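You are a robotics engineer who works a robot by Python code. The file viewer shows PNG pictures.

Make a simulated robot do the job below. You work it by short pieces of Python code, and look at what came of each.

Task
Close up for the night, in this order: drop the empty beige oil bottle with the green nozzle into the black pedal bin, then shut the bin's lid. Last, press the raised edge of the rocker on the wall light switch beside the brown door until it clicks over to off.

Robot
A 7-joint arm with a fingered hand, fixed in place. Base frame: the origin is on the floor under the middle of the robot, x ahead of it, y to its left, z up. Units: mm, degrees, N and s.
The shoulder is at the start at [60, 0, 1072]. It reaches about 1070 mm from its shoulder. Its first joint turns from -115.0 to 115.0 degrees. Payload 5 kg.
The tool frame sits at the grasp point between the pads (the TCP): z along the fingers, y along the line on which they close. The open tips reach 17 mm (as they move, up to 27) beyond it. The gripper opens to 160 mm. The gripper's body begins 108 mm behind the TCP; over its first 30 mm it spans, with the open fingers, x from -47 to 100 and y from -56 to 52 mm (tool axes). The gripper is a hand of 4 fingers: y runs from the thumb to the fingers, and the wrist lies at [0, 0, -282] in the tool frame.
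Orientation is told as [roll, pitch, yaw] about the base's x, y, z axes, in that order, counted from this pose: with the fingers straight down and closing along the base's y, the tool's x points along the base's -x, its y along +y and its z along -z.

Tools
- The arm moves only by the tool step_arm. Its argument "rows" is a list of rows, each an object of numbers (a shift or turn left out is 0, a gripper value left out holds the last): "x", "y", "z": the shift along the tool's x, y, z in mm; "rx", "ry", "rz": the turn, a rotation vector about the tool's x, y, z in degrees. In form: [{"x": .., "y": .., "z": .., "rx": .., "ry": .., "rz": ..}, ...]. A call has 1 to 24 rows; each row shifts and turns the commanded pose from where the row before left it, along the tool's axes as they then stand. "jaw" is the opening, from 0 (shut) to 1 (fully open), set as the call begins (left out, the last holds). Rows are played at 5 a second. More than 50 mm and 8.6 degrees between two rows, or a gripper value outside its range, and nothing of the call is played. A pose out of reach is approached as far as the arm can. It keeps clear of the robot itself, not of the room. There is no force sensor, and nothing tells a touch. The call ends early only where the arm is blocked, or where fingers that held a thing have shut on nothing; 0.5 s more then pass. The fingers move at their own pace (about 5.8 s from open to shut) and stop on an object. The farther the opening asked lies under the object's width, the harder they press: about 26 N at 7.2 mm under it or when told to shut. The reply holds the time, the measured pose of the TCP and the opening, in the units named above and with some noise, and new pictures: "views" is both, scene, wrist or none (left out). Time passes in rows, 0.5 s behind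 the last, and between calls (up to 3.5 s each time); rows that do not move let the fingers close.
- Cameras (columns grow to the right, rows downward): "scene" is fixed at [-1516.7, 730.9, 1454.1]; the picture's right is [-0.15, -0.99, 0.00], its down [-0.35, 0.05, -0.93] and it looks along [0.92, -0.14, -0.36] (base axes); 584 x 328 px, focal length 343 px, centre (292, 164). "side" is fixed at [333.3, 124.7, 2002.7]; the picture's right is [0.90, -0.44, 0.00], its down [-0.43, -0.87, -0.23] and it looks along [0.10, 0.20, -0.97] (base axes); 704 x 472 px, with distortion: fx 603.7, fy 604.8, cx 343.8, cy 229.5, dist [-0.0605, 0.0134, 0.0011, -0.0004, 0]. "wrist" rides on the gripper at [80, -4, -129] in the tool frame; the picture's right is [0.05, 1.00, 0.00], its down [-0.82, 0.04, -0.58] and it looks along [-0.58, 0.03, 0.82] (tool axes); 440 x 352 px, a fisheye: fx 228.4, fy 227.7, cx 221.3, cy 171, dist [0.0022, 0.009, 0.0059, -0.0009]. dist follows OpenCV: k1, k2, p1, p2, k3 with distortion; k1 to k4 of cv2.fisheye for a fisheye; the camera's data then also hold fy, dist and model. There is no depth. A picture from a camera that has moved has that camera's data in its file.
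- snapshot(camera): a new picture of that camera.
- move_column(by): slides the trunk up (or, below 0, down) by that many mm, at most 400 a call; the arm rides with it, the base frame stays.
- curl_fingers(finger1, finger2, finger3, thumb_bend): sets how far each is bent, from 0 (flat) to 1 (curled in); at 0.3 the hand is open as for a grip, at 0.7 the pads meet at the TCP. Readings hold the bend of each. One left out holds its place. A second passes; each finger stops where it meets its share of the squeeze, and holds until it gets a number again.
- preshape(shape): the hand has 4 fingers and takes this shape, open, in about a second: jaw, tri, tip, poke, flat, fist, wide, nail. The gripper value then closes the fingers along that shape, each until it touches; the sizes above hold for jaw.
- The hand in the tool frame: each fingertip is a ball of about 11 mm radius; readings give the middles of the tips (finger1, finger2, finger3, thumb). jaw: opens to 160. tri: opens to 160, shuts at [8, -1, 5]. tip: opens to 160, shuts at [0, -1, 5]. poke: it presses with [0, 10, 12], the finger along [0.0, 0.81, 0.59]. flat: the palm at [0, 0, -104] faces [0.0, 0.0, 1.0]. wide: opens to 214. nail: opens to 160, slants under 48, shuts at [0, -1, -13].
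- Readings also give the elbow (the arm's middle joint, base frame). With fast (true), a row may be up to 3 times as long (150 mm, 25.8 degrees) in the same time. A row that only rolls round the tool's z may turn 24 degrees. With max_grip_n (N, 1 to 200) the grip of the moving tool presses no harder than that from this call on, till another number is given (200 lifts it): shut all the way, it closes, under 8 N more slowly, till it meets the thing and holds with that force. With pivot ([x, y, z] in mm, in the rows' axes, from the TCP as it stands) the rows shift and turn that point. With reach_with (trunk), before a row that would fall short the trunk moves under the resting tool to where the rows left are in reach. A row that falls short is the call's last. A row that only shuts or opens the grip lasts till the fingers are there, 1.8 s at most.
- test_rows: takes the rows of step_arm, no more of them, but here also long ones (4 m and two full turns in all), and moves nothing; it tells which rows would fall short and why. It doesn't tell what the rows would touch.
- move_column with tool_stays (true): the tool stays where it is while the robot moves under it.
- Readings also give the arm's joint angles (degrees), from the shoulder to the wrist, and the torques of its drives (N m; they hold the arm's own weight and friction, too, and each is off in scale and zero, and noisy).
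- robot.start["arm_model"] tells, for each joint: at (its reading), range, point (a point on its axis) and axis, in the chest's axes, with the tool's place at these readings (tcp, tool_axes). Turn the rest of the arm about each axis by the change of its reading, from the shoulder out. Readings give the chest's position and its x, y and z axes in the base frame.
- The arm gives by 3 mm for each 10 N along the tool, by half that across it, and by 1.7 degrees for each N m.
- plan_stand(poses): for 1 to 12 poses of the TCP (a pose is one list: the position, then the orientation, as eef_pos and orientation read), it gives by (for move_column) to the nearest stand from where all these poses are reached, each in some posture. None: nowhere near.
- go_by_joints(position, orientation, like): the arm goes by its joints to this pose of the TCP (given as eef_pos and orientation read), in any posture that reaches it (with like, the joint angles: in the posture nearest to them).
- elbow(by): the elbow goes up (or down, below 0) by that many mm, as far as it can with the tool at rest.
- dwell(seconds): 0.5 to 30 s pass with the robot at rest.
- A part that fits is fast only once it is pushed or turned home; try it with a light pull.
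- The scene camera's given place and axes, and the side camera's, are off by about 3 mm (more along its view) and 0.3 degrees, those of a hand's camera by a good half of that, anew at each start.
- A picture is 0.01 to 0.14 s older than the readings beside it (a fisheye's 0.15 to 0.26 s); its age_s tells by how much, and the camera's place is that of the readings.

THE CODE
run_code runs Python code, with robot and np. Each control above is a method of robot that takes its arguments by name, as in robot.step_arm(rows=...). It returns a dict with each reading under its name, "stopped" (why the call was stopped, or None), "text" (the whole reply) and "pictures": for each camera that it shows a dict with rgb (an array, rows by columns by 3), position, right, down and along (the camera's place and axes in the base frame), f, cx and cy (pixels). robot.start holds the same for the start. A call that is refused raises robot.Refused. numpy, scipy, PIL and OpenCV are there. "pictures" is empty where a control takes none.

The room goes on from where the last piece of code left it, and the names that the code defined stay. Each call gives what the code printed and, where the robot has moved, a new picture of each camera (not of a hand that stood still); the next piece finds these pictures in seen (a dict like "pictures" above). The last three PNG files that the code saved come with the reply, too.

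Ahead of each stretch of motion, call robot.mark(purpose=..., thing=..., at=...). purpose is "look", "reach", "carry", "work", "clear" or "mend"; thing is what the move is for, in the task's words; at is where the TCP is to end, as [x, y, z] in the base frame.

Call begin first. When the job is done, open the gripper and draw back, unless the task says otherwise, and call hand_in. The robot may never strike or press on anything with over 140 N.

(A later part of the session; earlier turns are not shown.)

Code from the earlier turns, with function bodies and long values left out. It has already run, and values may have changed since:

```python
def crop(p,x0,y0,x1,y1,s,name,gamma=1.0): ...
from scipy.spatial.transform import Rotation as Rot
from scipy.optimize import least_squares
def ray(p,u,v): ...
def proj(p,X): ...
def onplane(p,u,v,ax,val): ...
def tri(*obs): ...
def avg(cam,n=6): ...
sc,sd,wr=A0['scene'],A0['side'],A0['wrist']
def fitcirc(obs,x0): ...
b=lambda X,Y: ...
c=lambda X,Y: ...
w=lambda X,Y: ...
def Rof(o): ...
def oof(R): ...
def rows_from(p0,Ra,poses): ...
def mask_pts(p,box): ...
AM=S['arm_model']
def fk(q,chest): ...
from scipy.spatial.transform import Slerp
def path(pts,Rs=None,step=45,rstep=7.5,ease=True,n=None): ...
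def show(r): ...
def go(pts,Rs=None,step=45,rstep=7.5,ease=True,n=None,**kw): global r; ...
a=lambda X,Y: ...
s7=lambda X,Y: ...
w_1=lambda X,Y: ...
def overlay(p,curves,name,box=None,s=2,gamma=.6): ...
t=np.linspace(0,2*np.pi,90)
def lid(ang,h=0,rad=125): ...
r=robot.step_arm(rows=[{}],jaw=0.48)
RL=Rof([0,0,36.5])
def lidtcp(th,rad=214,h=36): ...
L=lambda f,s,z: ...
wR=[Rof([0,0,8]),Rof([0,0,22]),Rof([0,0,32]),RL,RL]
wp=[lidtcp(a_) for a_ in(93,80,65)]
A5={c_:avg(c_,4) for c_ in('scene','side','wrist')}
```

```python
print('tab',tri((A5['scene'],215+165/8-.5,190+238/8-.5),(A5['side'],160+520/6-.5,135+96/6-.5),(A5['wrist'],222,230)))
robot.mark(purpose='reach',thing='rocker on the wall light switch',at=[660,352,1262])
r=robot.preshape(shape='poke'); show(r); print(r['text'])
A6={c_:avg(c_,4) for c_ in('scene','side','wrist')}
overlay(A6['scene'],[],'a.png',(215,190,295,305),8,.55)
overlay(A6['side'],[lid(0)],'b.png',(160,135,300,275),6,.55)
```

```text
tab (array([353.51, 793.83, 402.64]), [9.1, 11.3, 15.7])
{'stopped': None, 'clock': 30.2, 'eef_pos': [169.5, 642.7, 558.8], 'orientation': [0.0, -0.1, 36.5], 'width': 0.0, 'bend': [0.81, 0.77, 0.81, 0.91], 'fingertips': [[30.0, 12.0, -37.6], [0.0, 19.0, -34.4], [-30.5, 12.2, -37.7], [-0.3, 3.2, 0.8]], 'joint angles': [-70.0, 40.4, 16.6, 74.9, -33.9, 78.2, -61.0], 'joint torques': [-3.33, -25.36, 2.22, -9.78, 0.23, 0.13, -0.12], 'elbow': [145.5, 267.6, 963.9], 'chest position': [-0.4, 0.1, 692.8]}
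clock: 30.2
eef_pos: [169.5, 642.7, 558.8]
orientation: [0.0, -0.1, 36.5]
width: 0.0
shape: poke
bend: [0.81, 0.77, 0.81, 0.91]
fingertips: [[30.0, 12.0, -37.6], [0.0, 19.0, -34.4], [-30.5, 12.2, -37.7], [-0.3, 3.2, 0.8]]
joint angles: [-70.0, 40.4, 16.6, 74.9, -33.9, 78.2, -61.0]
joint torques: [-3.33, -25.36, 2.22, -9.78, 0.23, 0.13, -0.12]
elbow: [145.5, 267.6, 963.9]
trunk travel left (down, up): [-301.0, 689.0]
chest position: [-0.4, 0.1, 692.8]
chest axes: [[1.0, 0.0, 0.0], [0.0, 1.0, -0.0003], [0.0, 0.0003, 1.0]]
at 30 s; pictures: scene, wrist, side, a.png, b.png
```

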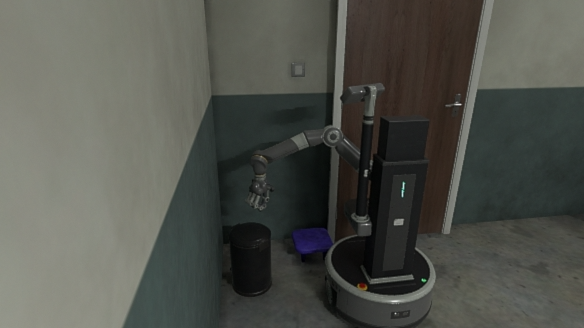

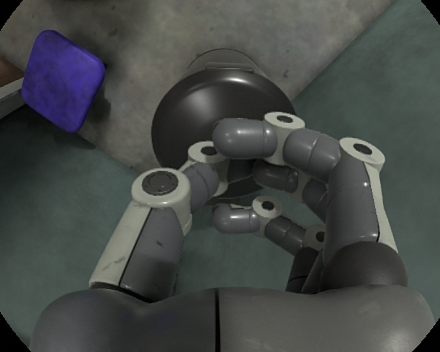

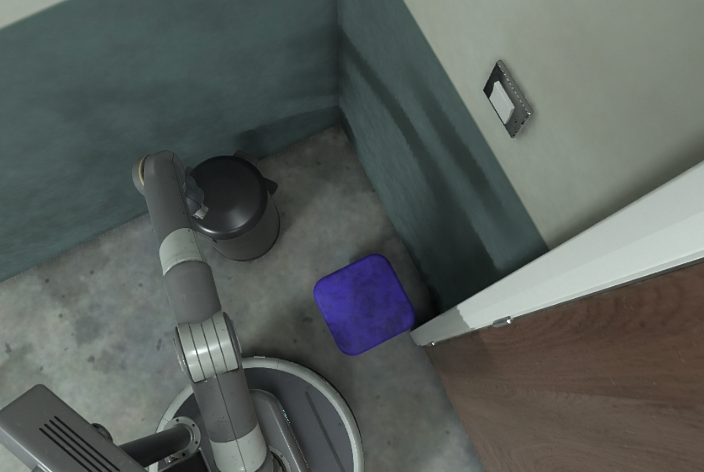

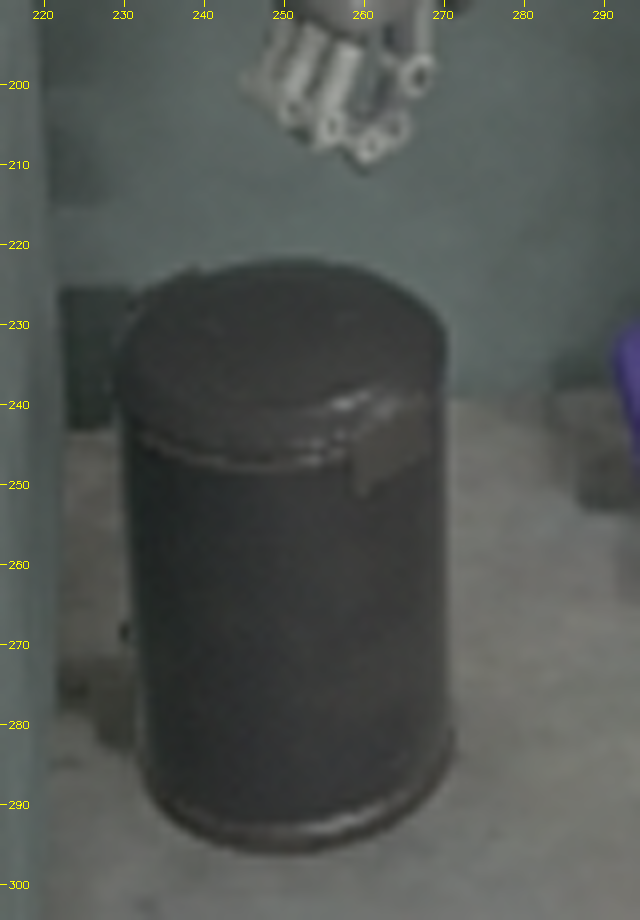

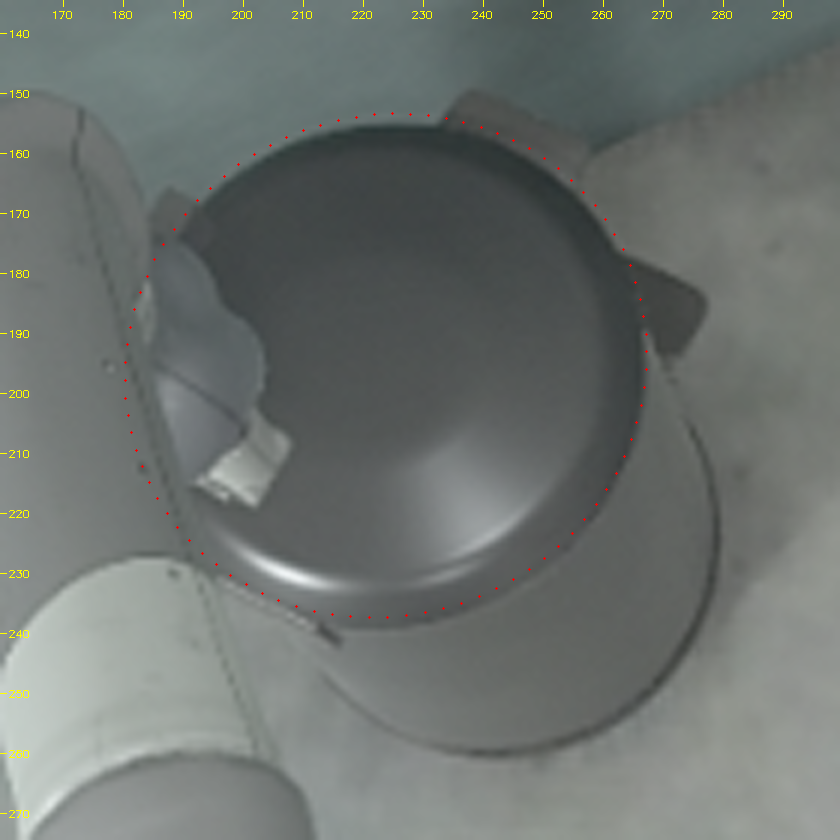

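```python
al=np.radians(22)
zt=np.array([np.cos(al),0,np.sin(al)]);yt=np.array([np.sin(al),0,-np.cos(al)]);RS=np.stack([np.cross(yt,zt),yt,zt],1)
print(RS,oof(RS))
pre=np.array([595,354,1262.])
mid=[330,490,1010];Rm=Slerp([0,1],Rot.from_matrix([Rof(r['orientation']),RS]))(.62).as_matrix()
ps=path([r['eef_pos'],mid,pre],[Rof(r['orientation']),Rm,RS])
print(len(ps),robot.test_rows(rows=rows_from(r['eef_pos'],Rof(r['orientation']),ps+[(pre+[80,0,0],RS)]))['text'])
# own minimum-motion IK along the path, to see the wrist's course
q=np.array(r['joint angles'],float);ch=np.array(r['chest position']);lo,hi=np.array(AM['range']).T
for p_,Q in ps:
    q0=q.copy()
    def f(q):
        P_,T=fk(q,ch);return np.r_[P_[-1]-p_,5*Rot.from_matrix(T@Q.T).as_rotvec(degrees=True),.05*(q-q0)]
    q=least_squares(f,q0,bounds=(lo,hi)).x; print(q.round(),fk(q,ch)[0][3].round())
```

```text
[[ 0.    0.37  0.93]
 [-1.    0.    0.  ]
 [ 0.   -0.93  0.37]] [-112.    0.   90.]
22 every row is in reach
fingertips at the last pose, as now bent (base frame): [[647.0, 326.0, 1235.0], [653.0, 356.0, 1230.0], [646.0, 386.0, 1235.0], [679.0, 356.0, 1258.0]]
[-71.  40.  16.  74. -36.  82. -62.] [138. 264. 967.]
[-74.  38.  14.  72. -42.  89. -65.] [124. 259. 976.]
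[-77.  36.  11.  69. -49.  97. -69.] [110. 253. 984.]
[-80.  34.   9.  66. -56. 105. -75.] [ 96. 248. 990.]
[-83.  33.   6.  64. -63. 113. -82.] [ 84. 243. 995.]
[-87.  32.   2.  62. -71. 120. -89.] [  73.  238. 1000.]
[-90.  31.  -2.  60. -79. 125. -97.] [  62.  233. 1004.]
[ -92.   30.   -5.   59.  -86.  129. -104.] [  54.  226. 1009.]
[ -95.   28.   -9.   60.  -92.  130. -110.] [  47.  216. 1016.]
[ -97.   26.  -12.   61.  -98.  130. -114.] [  43.  204. 1023.]
[ -98.   24.  -14.   64. -103.  128. -117.] [  41.  189. 1032.]
[ -99.   21.  -15.   67. -108.  125. -118.] [  42.  171. 1041.]
[ -99.   18.  -16.   70. -112.  122. -119.] [  46.  153. 1050.]
[ -98.   15.  -17.   73. -115.  117. -119.] [  51.  134. 1058.]
[ -97.   12.  -17.   75. -117.  111. -119.] [  57.  116. 1064.]
[ -95.    9.  -18.   78. -119.  105. -117.] [  63.   98. 1069.]
[ -93.    7.  -20.   80. -121.   97. -115.] [  69.   82. 1073.]
[ -90.    5.  -21.   81. -122.   89. -112.] [  74.   69. 1075.]
[ -87.    3.  -23.   82. -123.   81. -109.] [  78.   59. 1077.]
[ -84.    3.  -26.   82. -125.   72. -104.] [  82.   53. 1077.]
[ -81.    3.  -28.   82. -127.   64.  -99.] [  87.   53. 1077.]
[ -79.    4.  -29.   81. -128.   60.  -96.] [  89.   54. 1077.]
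at 30 s; pictures: scene, wrist, side
```

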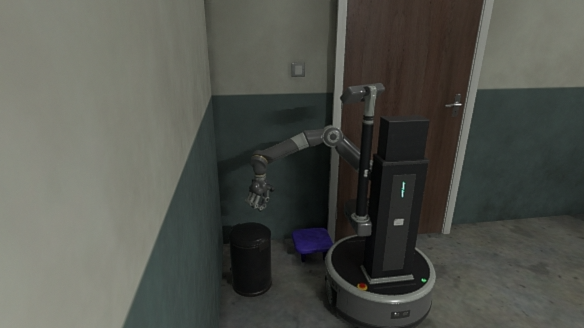

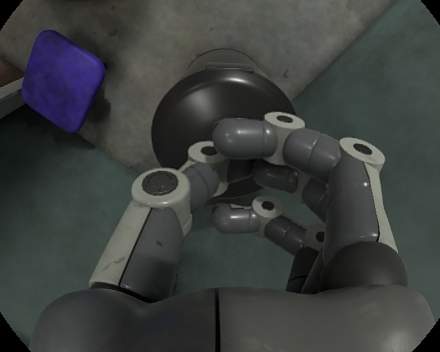

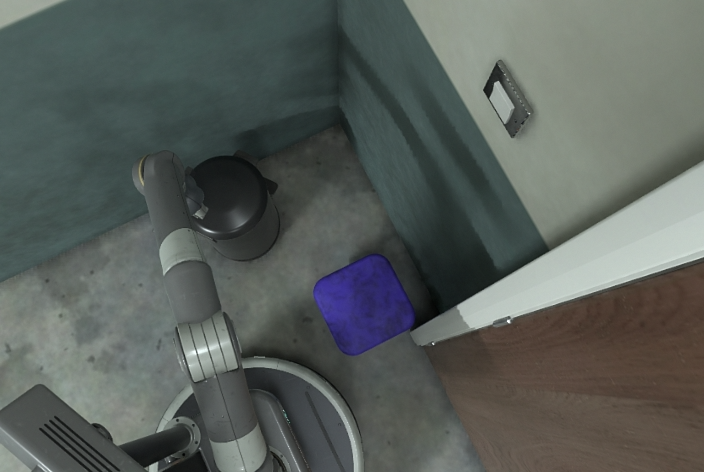

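```python
mid=[420,465,1015];Rm=Slerp([0,1],Rot.from_matrix([Rof(r['orientation']),RS]))(.64).as_matrix()
ps=path([r['eef_pos'],mid,pre],[Rof(r['orientation']),Rm,RS])
tx=robot.test_rows(rows=rows_from(r['eef_pos'],Rof(r['orientation']),ps+[(pre+[80,0,0],RS)]))['text'];print(tx)
if tx.startswith('every'):
    robot.mark(purpose='reach',thing='rocker on the wall light switch',at=[595,354,1262])
    go([mid,pre],[Rm,RS])
    A7={c_:avg(c_,5) for c_ in('wrist','side','scene')}
    crop(A7['wrist'],120,20,320,220,5,'a.png',.7)
    crop(A7['side'],380,40,550,170,6,'b.png',.8)
```

```text
every row is in reach
fingertips at the last pose, as now bent (base frame): [[647.0, 326.0, 1235.0], [653.0, 356.0, 1230.0], [646.0, 386.0, 1235.0], [679.0, 356.0, 1258.0]]
21 rows
{'stopped': None, 'clock': 35.1, 'eef_pos': [598.5, 354.6, 1258.8], 'orientation': [-111.8, 0.0, 90.3], 'width': 0.0, 'bend': [0.81, 0.81, 0.81, 0.35], 'fingertips': [[29.3, 13.7, -38.9], [-0.5, 13.9, -39.2], [-29.7, 14.1, -38.5], [0.5, -0.2, 3.6]], 'joint angles': [-70.5, 3.4, -19.8, 81.0, -128.4, 60.1, -95.7], 'joint torques': [-3.34, -12.85, -0.67, -11.0, -1.37, -0.12, -0.11], 'elbow': [91.9, 52.5, 1076.8], 'chest position': [-0.4, -0.0, 692.8]}
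at 35 s; pictures: scene, wrist, side, a.png, b.png
```

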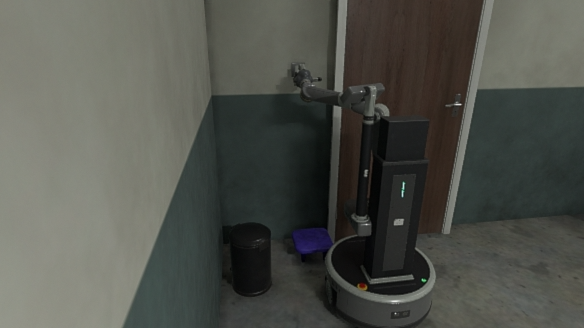

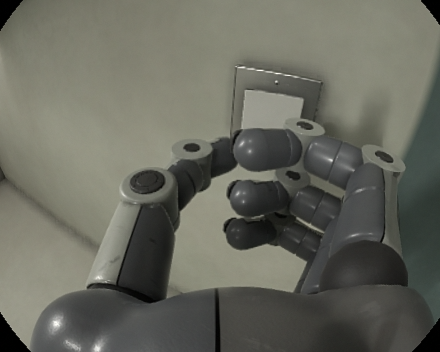

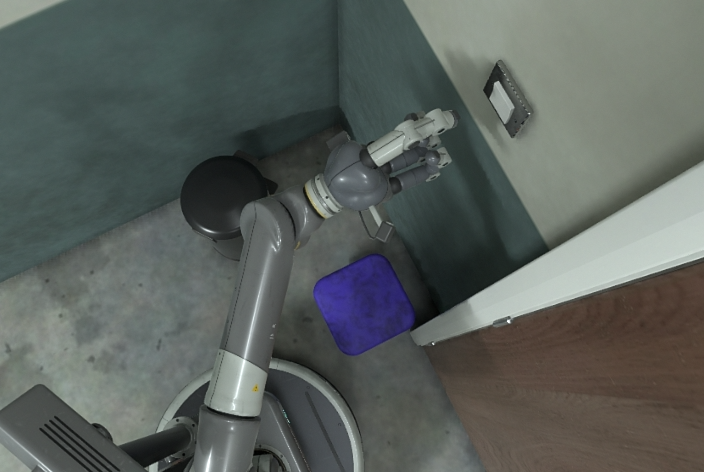

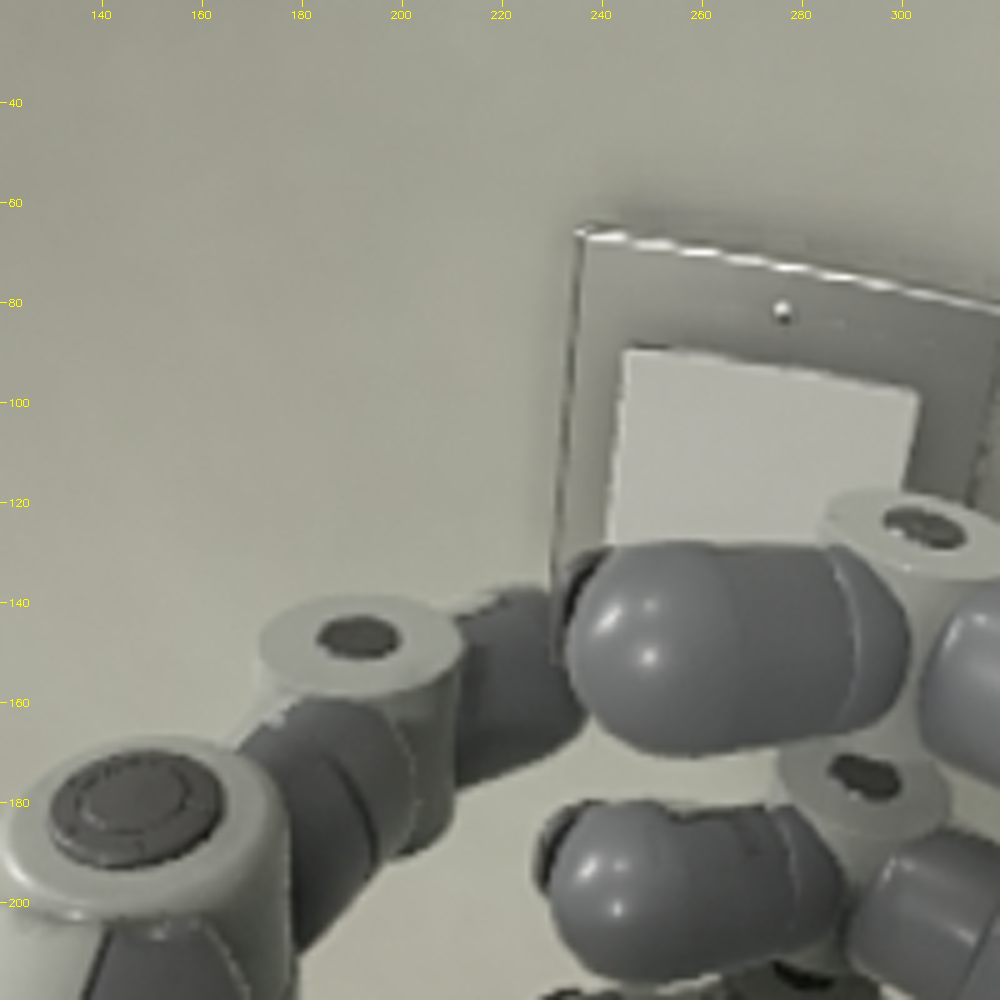

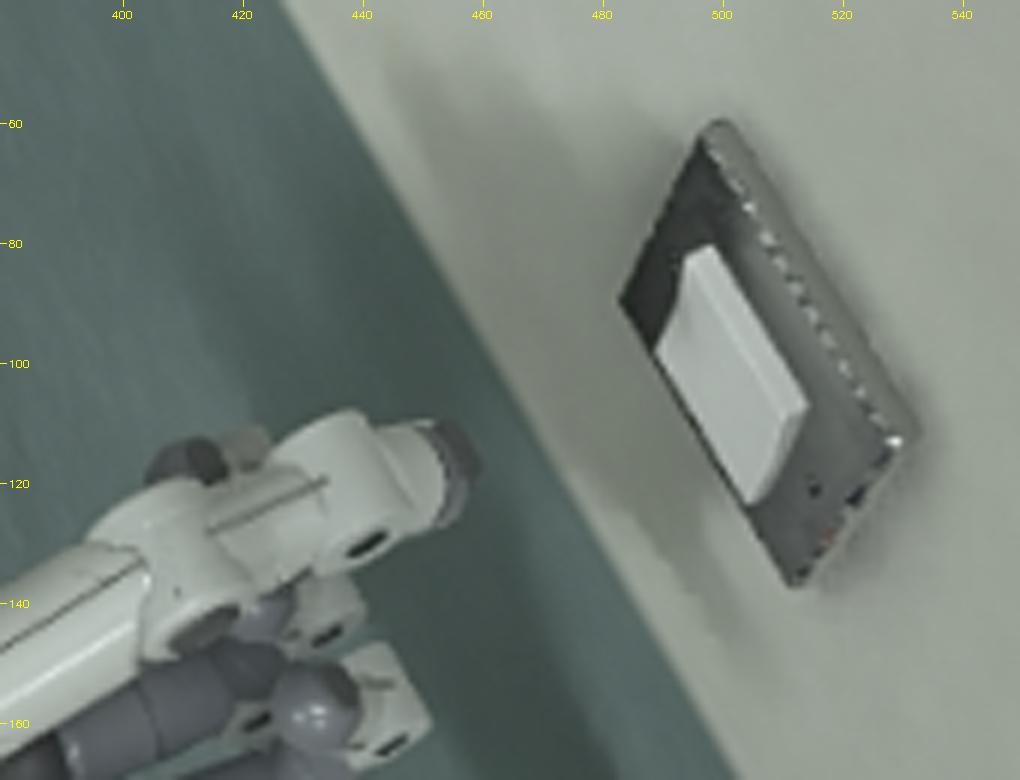

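```python
w7=A7['wrist'];a7=lambda X,Y:(120+X/5-.5,20+Y/5-.5)
print({k:v for k,v in w7.items() if k!='rgb'})
for nm,o in (('rk TR',[(w7,*a7(623,350)),(sd,510.5,109),(sc,301.6,64.8)]),('rk BR',[(w7,*a7(918,394)),(sd,504,123.7),(sc,301.6,74.1)]),('screw',[(w7,*a7(784,312)),(sd,515.3,120.6)]),('pl TR',[(w7,*a7(583,233)),(sd,528.6,113),(sc,304.6,62.3)])):
    print(nm,tri(*o),tri(*o[:2]))
tip=np.array(r['eef_pos'])+Rof(r['orientation'])@np.array(r['fingertips'][3])
print(tip,proj(sd,tip),proj(w7,tip))
def ball(p,c_,rad=11):
    d=c_-p['position'];d/=np.linalg.norm(d);u=np.cross(d,[0,1,.3]);u/=np.linalg.norm(u);v=np.cross(d,u)
    return c_+rad*(np.outer(np.cos(t[::3]),u)+np.outer(np.sin(t[::3]),v))
overlay(A7['side'],[ball(sd,tip)],'b.png',(420,60,540,150),8,.8)
overlay(w7,[ball(w7,tip)],'a.png',(180,50,340,190),6,1)
```

```text
{'position': array([ 477.7,  274.8, 1218.3]), 'right': array([ 0.37, -0.05, -0.93]), 'down': array([-0.53,  0.81, -0.25]), 'along': array([0.77, 0.58, 0.28]), 'f': 228.4, 'cx': 221.3, 'cy': 171.0, 'fy': 227.7, 'dist': array([ 0.  ,  0.01,  0.01, -0.  ]), 'model': 'fisheye', 'age_s': 0.194}
rk TR (array([ 677.6 ,  329.07, 1271.1 ]), [1.7, 4.4, 4.5]) (array([ 675.71,  326.3 , 1271.87]), [2.0, 2.0])
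rk BR (array([ 684.  ,  328.15, 1215.59]), [3.3, 3.6, 4.3]) (array([ 681.35,  325.4 , 1218.6 ]), [1.7, 1.7])
screw (array([ 685.74,  316.15, 1245.12]), [2.1, 2.1]) (array([ 685.74,  316.15, 1245.12]), [2.1, 2.1])
pl TR (array([ 689.22,  309.37, 1284.79]), [1.1, 3.5, 3.1]) (array([ 688.11,  307.62, 1285.06]), [2.0, 2.0])
[ 601.77  354.12 1260.32] [[448.66 116.68]] [[225.91 154.11]]
at 35 s; pictures: b.png, a.png
```

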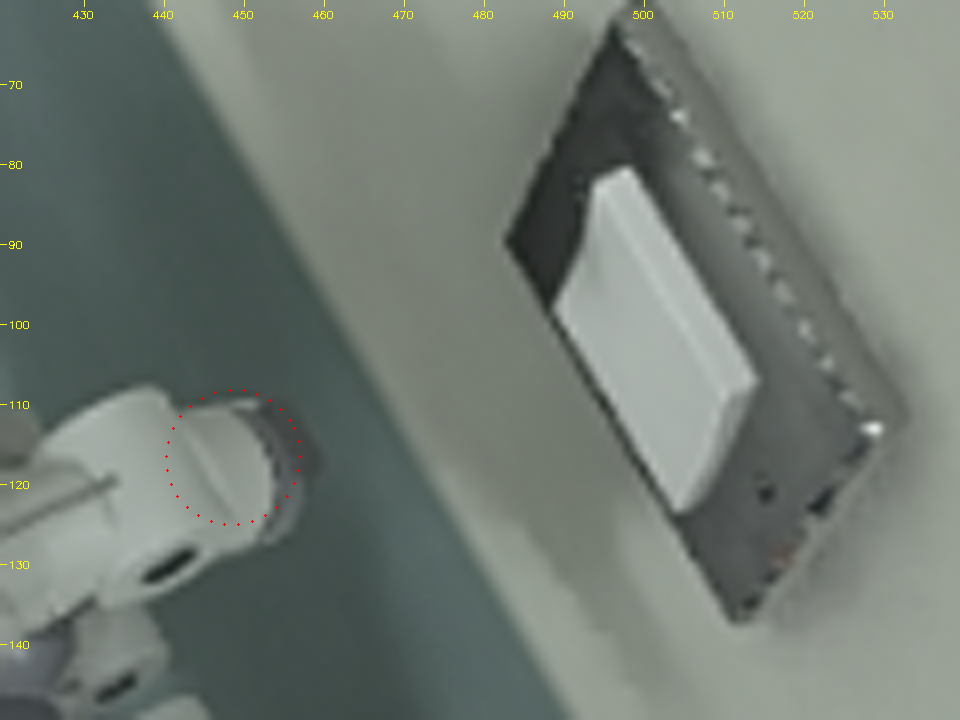

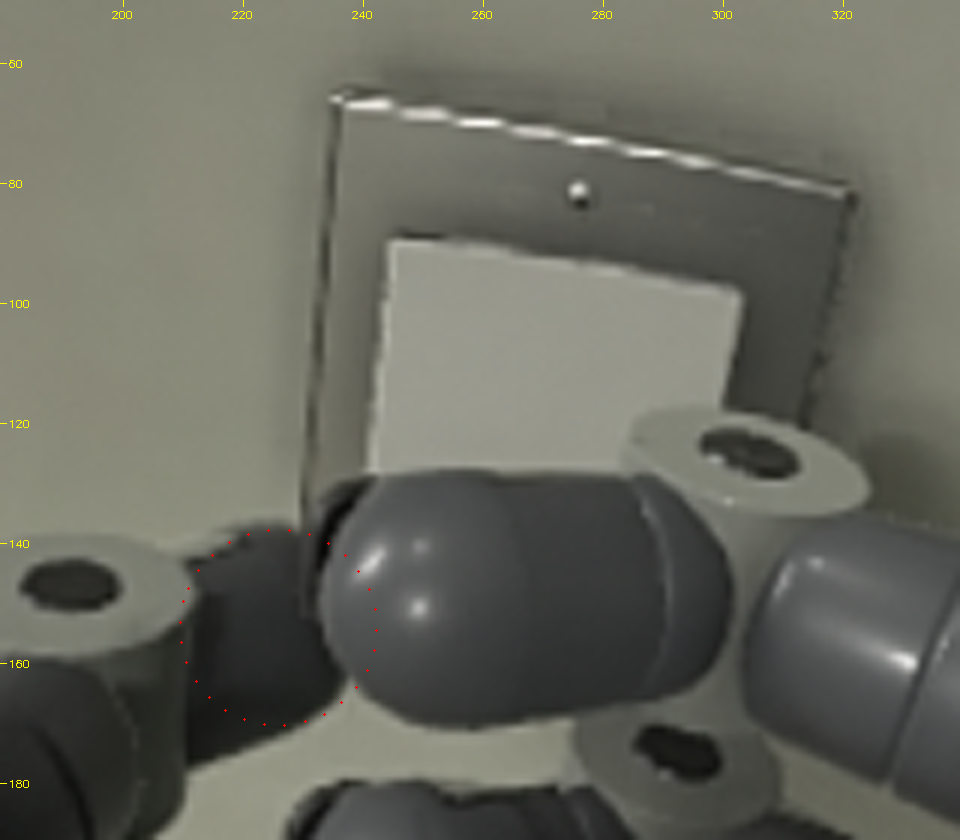

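```python
p0=np.array(r['eef_pos']);Ra=Rof(r['orientation'])
xs=[608,626,642,652,658,662,665,667.5,669.5,671]
fr=[.15,.5,.8,.95,1,1,1,1,1,1]
ps=[(np.array([x,p0[1]+f_*(351.5-p0[1]),p0[2]+f_*(1260.5-p0[2])]),Ra) for x,f_ in zip(xs,fr)]
robot.mark(purpose='work',thing='rocker on the wall light switch',at=[671,351.5,1260.5])
r=robot.step_arm(rows=rows_from(p0,Ra,ps));show(r)
A8={c_:avg(c_,4) for c_ in('wrist','side')}
crop(A8['wrist'],140,30,340,230,5,'a.png',.7)
crop(A8['side'],440,50,550,150,9,'b.png',.7);
```

```text
{'stopped': None, 'clock': 37.1, 'eef_pos': [667.5, 353.1, 1262.1], 'orientation': [-111.9, 0.0, 90.3], 'width': 0.0, 'bend': [0.81, 0.81, 0.81, 0.35], 'fingertips': [[29.3, 13.7, -38.9], [-0.5, 13.9, -39.2], [-29.7, 14.1, -38.5], [0.5, -0.2, 3.6]], 'joint angles': [-63.3, 11.1, -22.2, 71.8, -122.7, 49.5, -90.3], 'joint torques': [-1.63, -13.73, -2.85, -10.75, -0.86, -0.02, -0.15], 'elbow': [124.8, 89.6, 1065.9], 'chest position': [-0.7, -0.0, 692.8]}
at 37 s; pictures: scene, wrist, side, a.png, b.png
```

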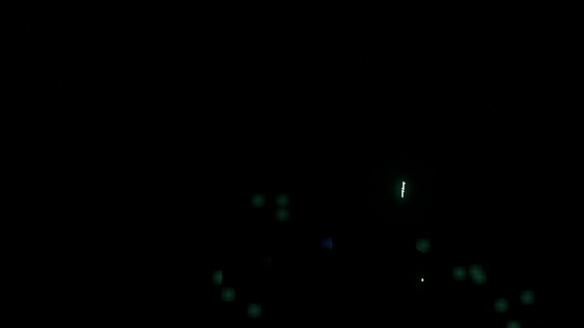

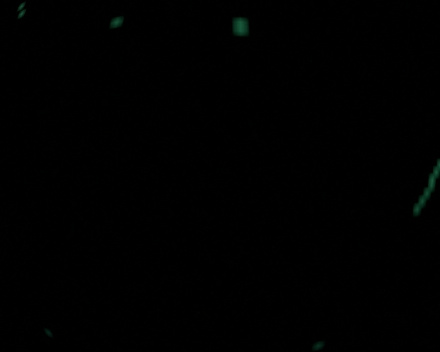

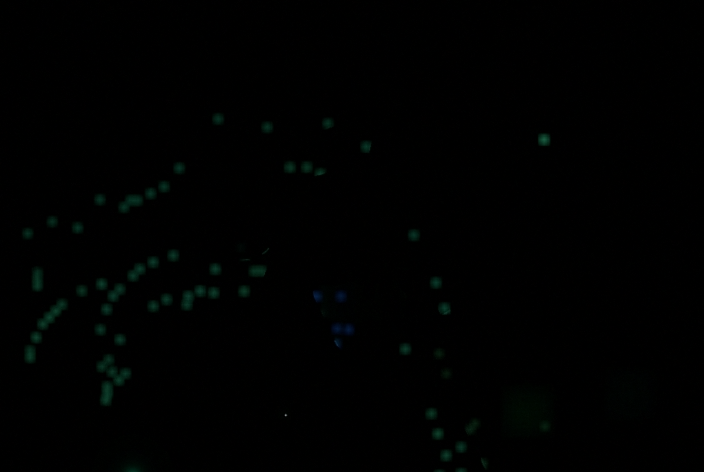

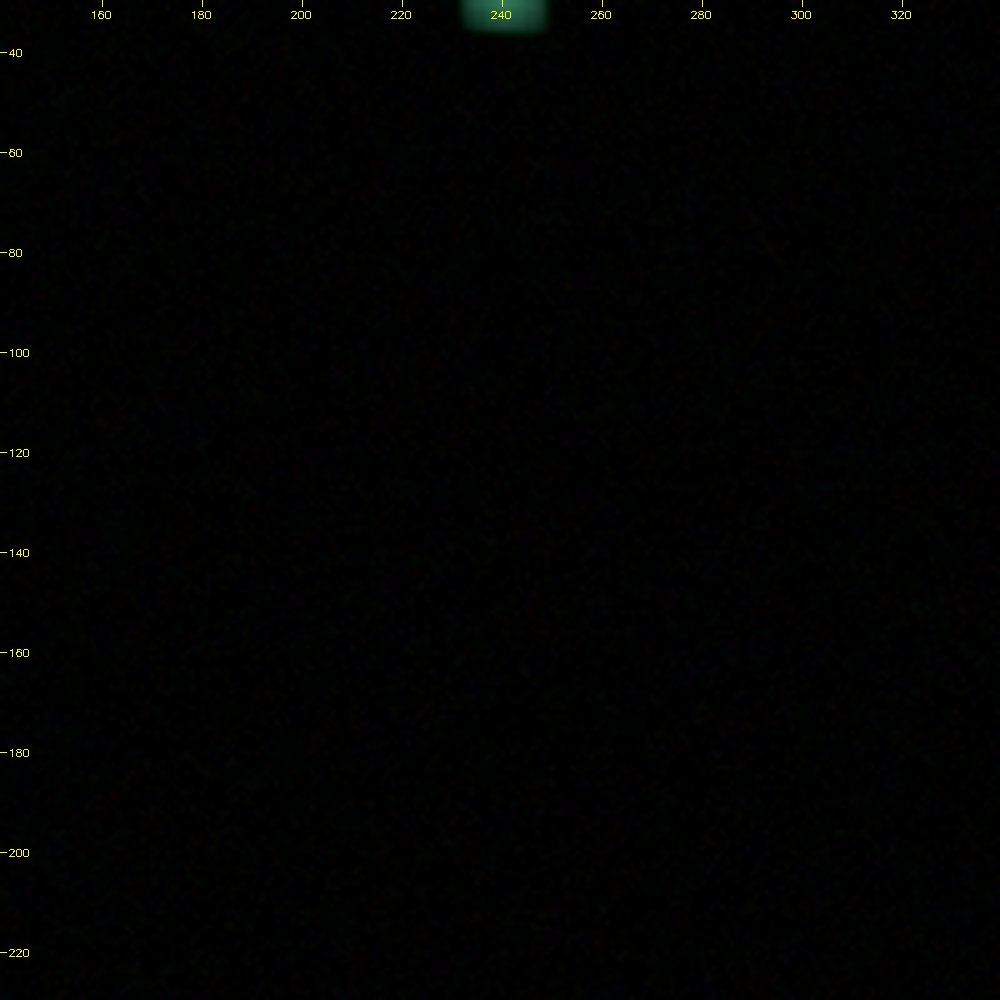

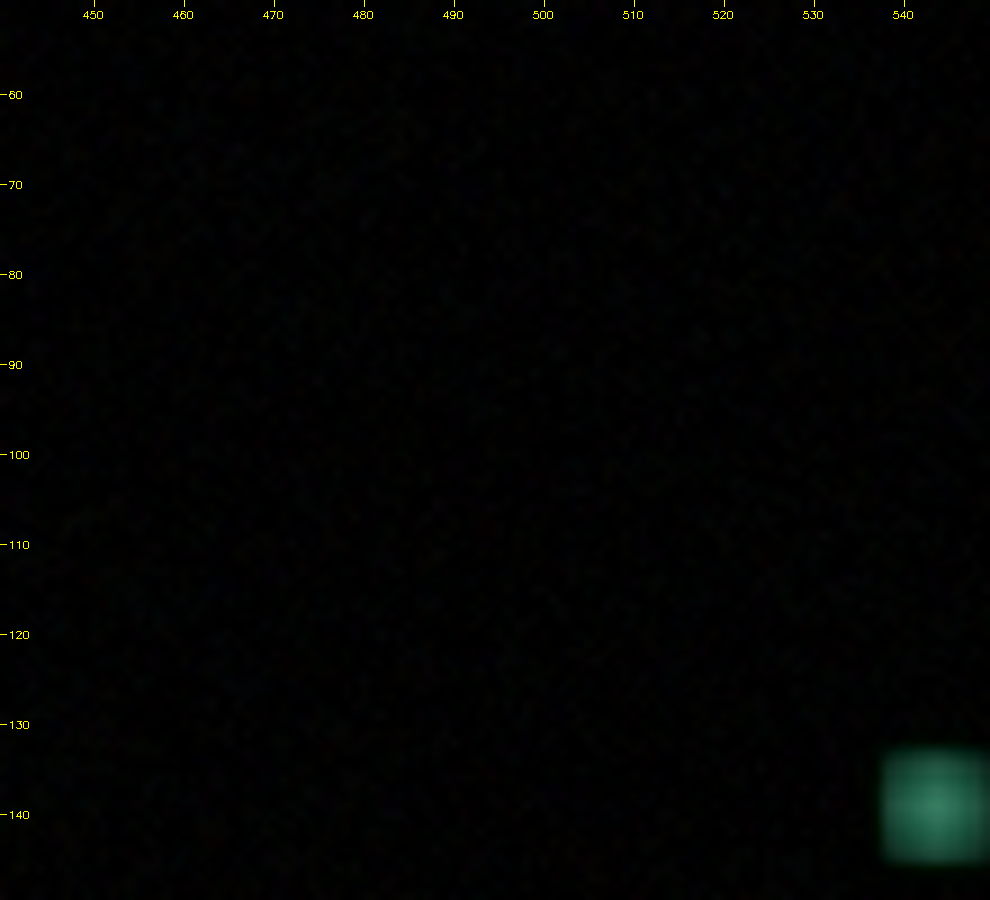

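```python
robot.mark(purpose='clear',thing='rocker on the wall light switch',at=[510,360,1240])
Ra=Rof(r['orientation'])
go([[600,353,1261],[510,360,1240]],[Ra,Ra],step=35)
r=robot.preshape(shape='jaw');show(r)
```

```text
7 rows
{'stopped': None, 'clock': 38.9, 'eef_pos': [511.4, 359.3, 1239.9], 'orientation': [-111.7, 0.1, 90.5], 'width': 0.0, 'bend': [0.81, 0.81, 0.81, 0.35], 'fingertips': [[29.3, 13.7, -38.9], [-0.5, 13.9, -39.2], [-29.7, 14.1, -38.5], [0.5, -0.2, 3.6]], 'joint angles': [-74.5, -4.0, -11.6, 91.8, -135.2, 75.1, -102.3], 'joint torques': [-2.93, -9.6, 0.08, -11.58, -1.48, -0.12, -0.19], 'elbow': [70.8, 9.1, 1080.0], 'chest position': [-0.4, -0.0, 692.8]}
{'stopped': None, 'clock': 39.8, 'eef_pos': [511.9, 359.3, 1239.8], 'orientation': [-111.8, 0.1, 90.3], 'width': 159.2, 'bend': [0.31, 0.31, 0.31, 0.31], 'fingertips': [[30.5, 87.9, 6.2], [0.0, 86.9, 6.9], [-30.5, 88.2, 6.6], [0.5, -85.2, 8.1]], 'joint angles': [-74.4, -3.9, -11.6, 91.7, -135.2, 75.1, -102.3], 'joint torques': [-3.54, -10.02, 0.37, -11.18, -1.48, -0.15, -0.21], 'elbow': [69.2, 11.3, 1079.8], 'chest position': [-0.4, -0.0, 692.8]}
at 40 s; pictures: scene, wrist, side
```

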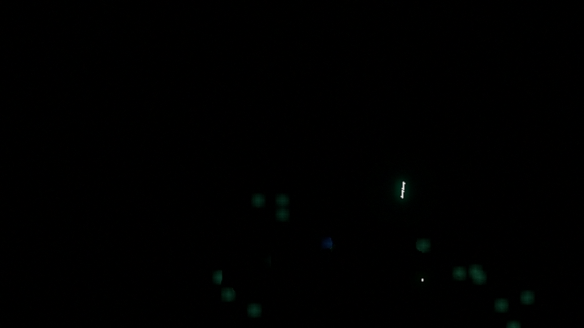

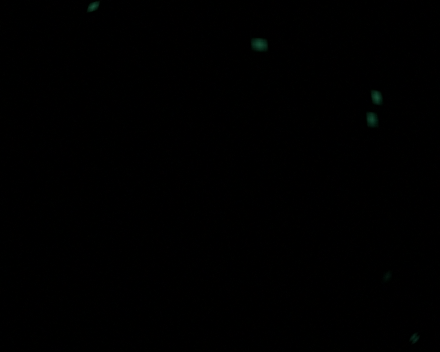

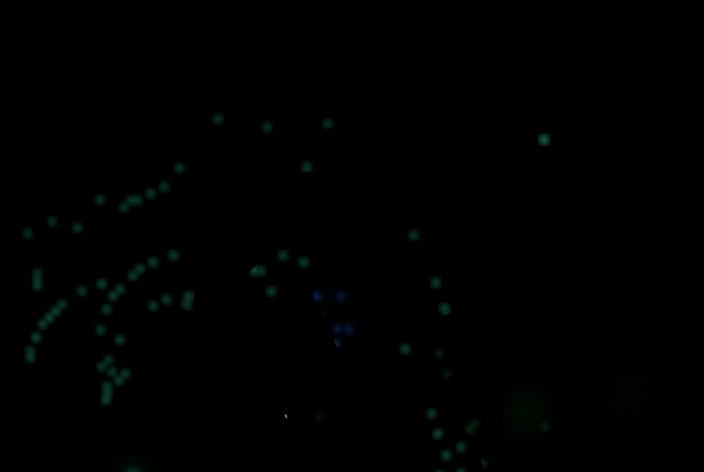

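Request:
hand_in()

```text
Handed in.
```

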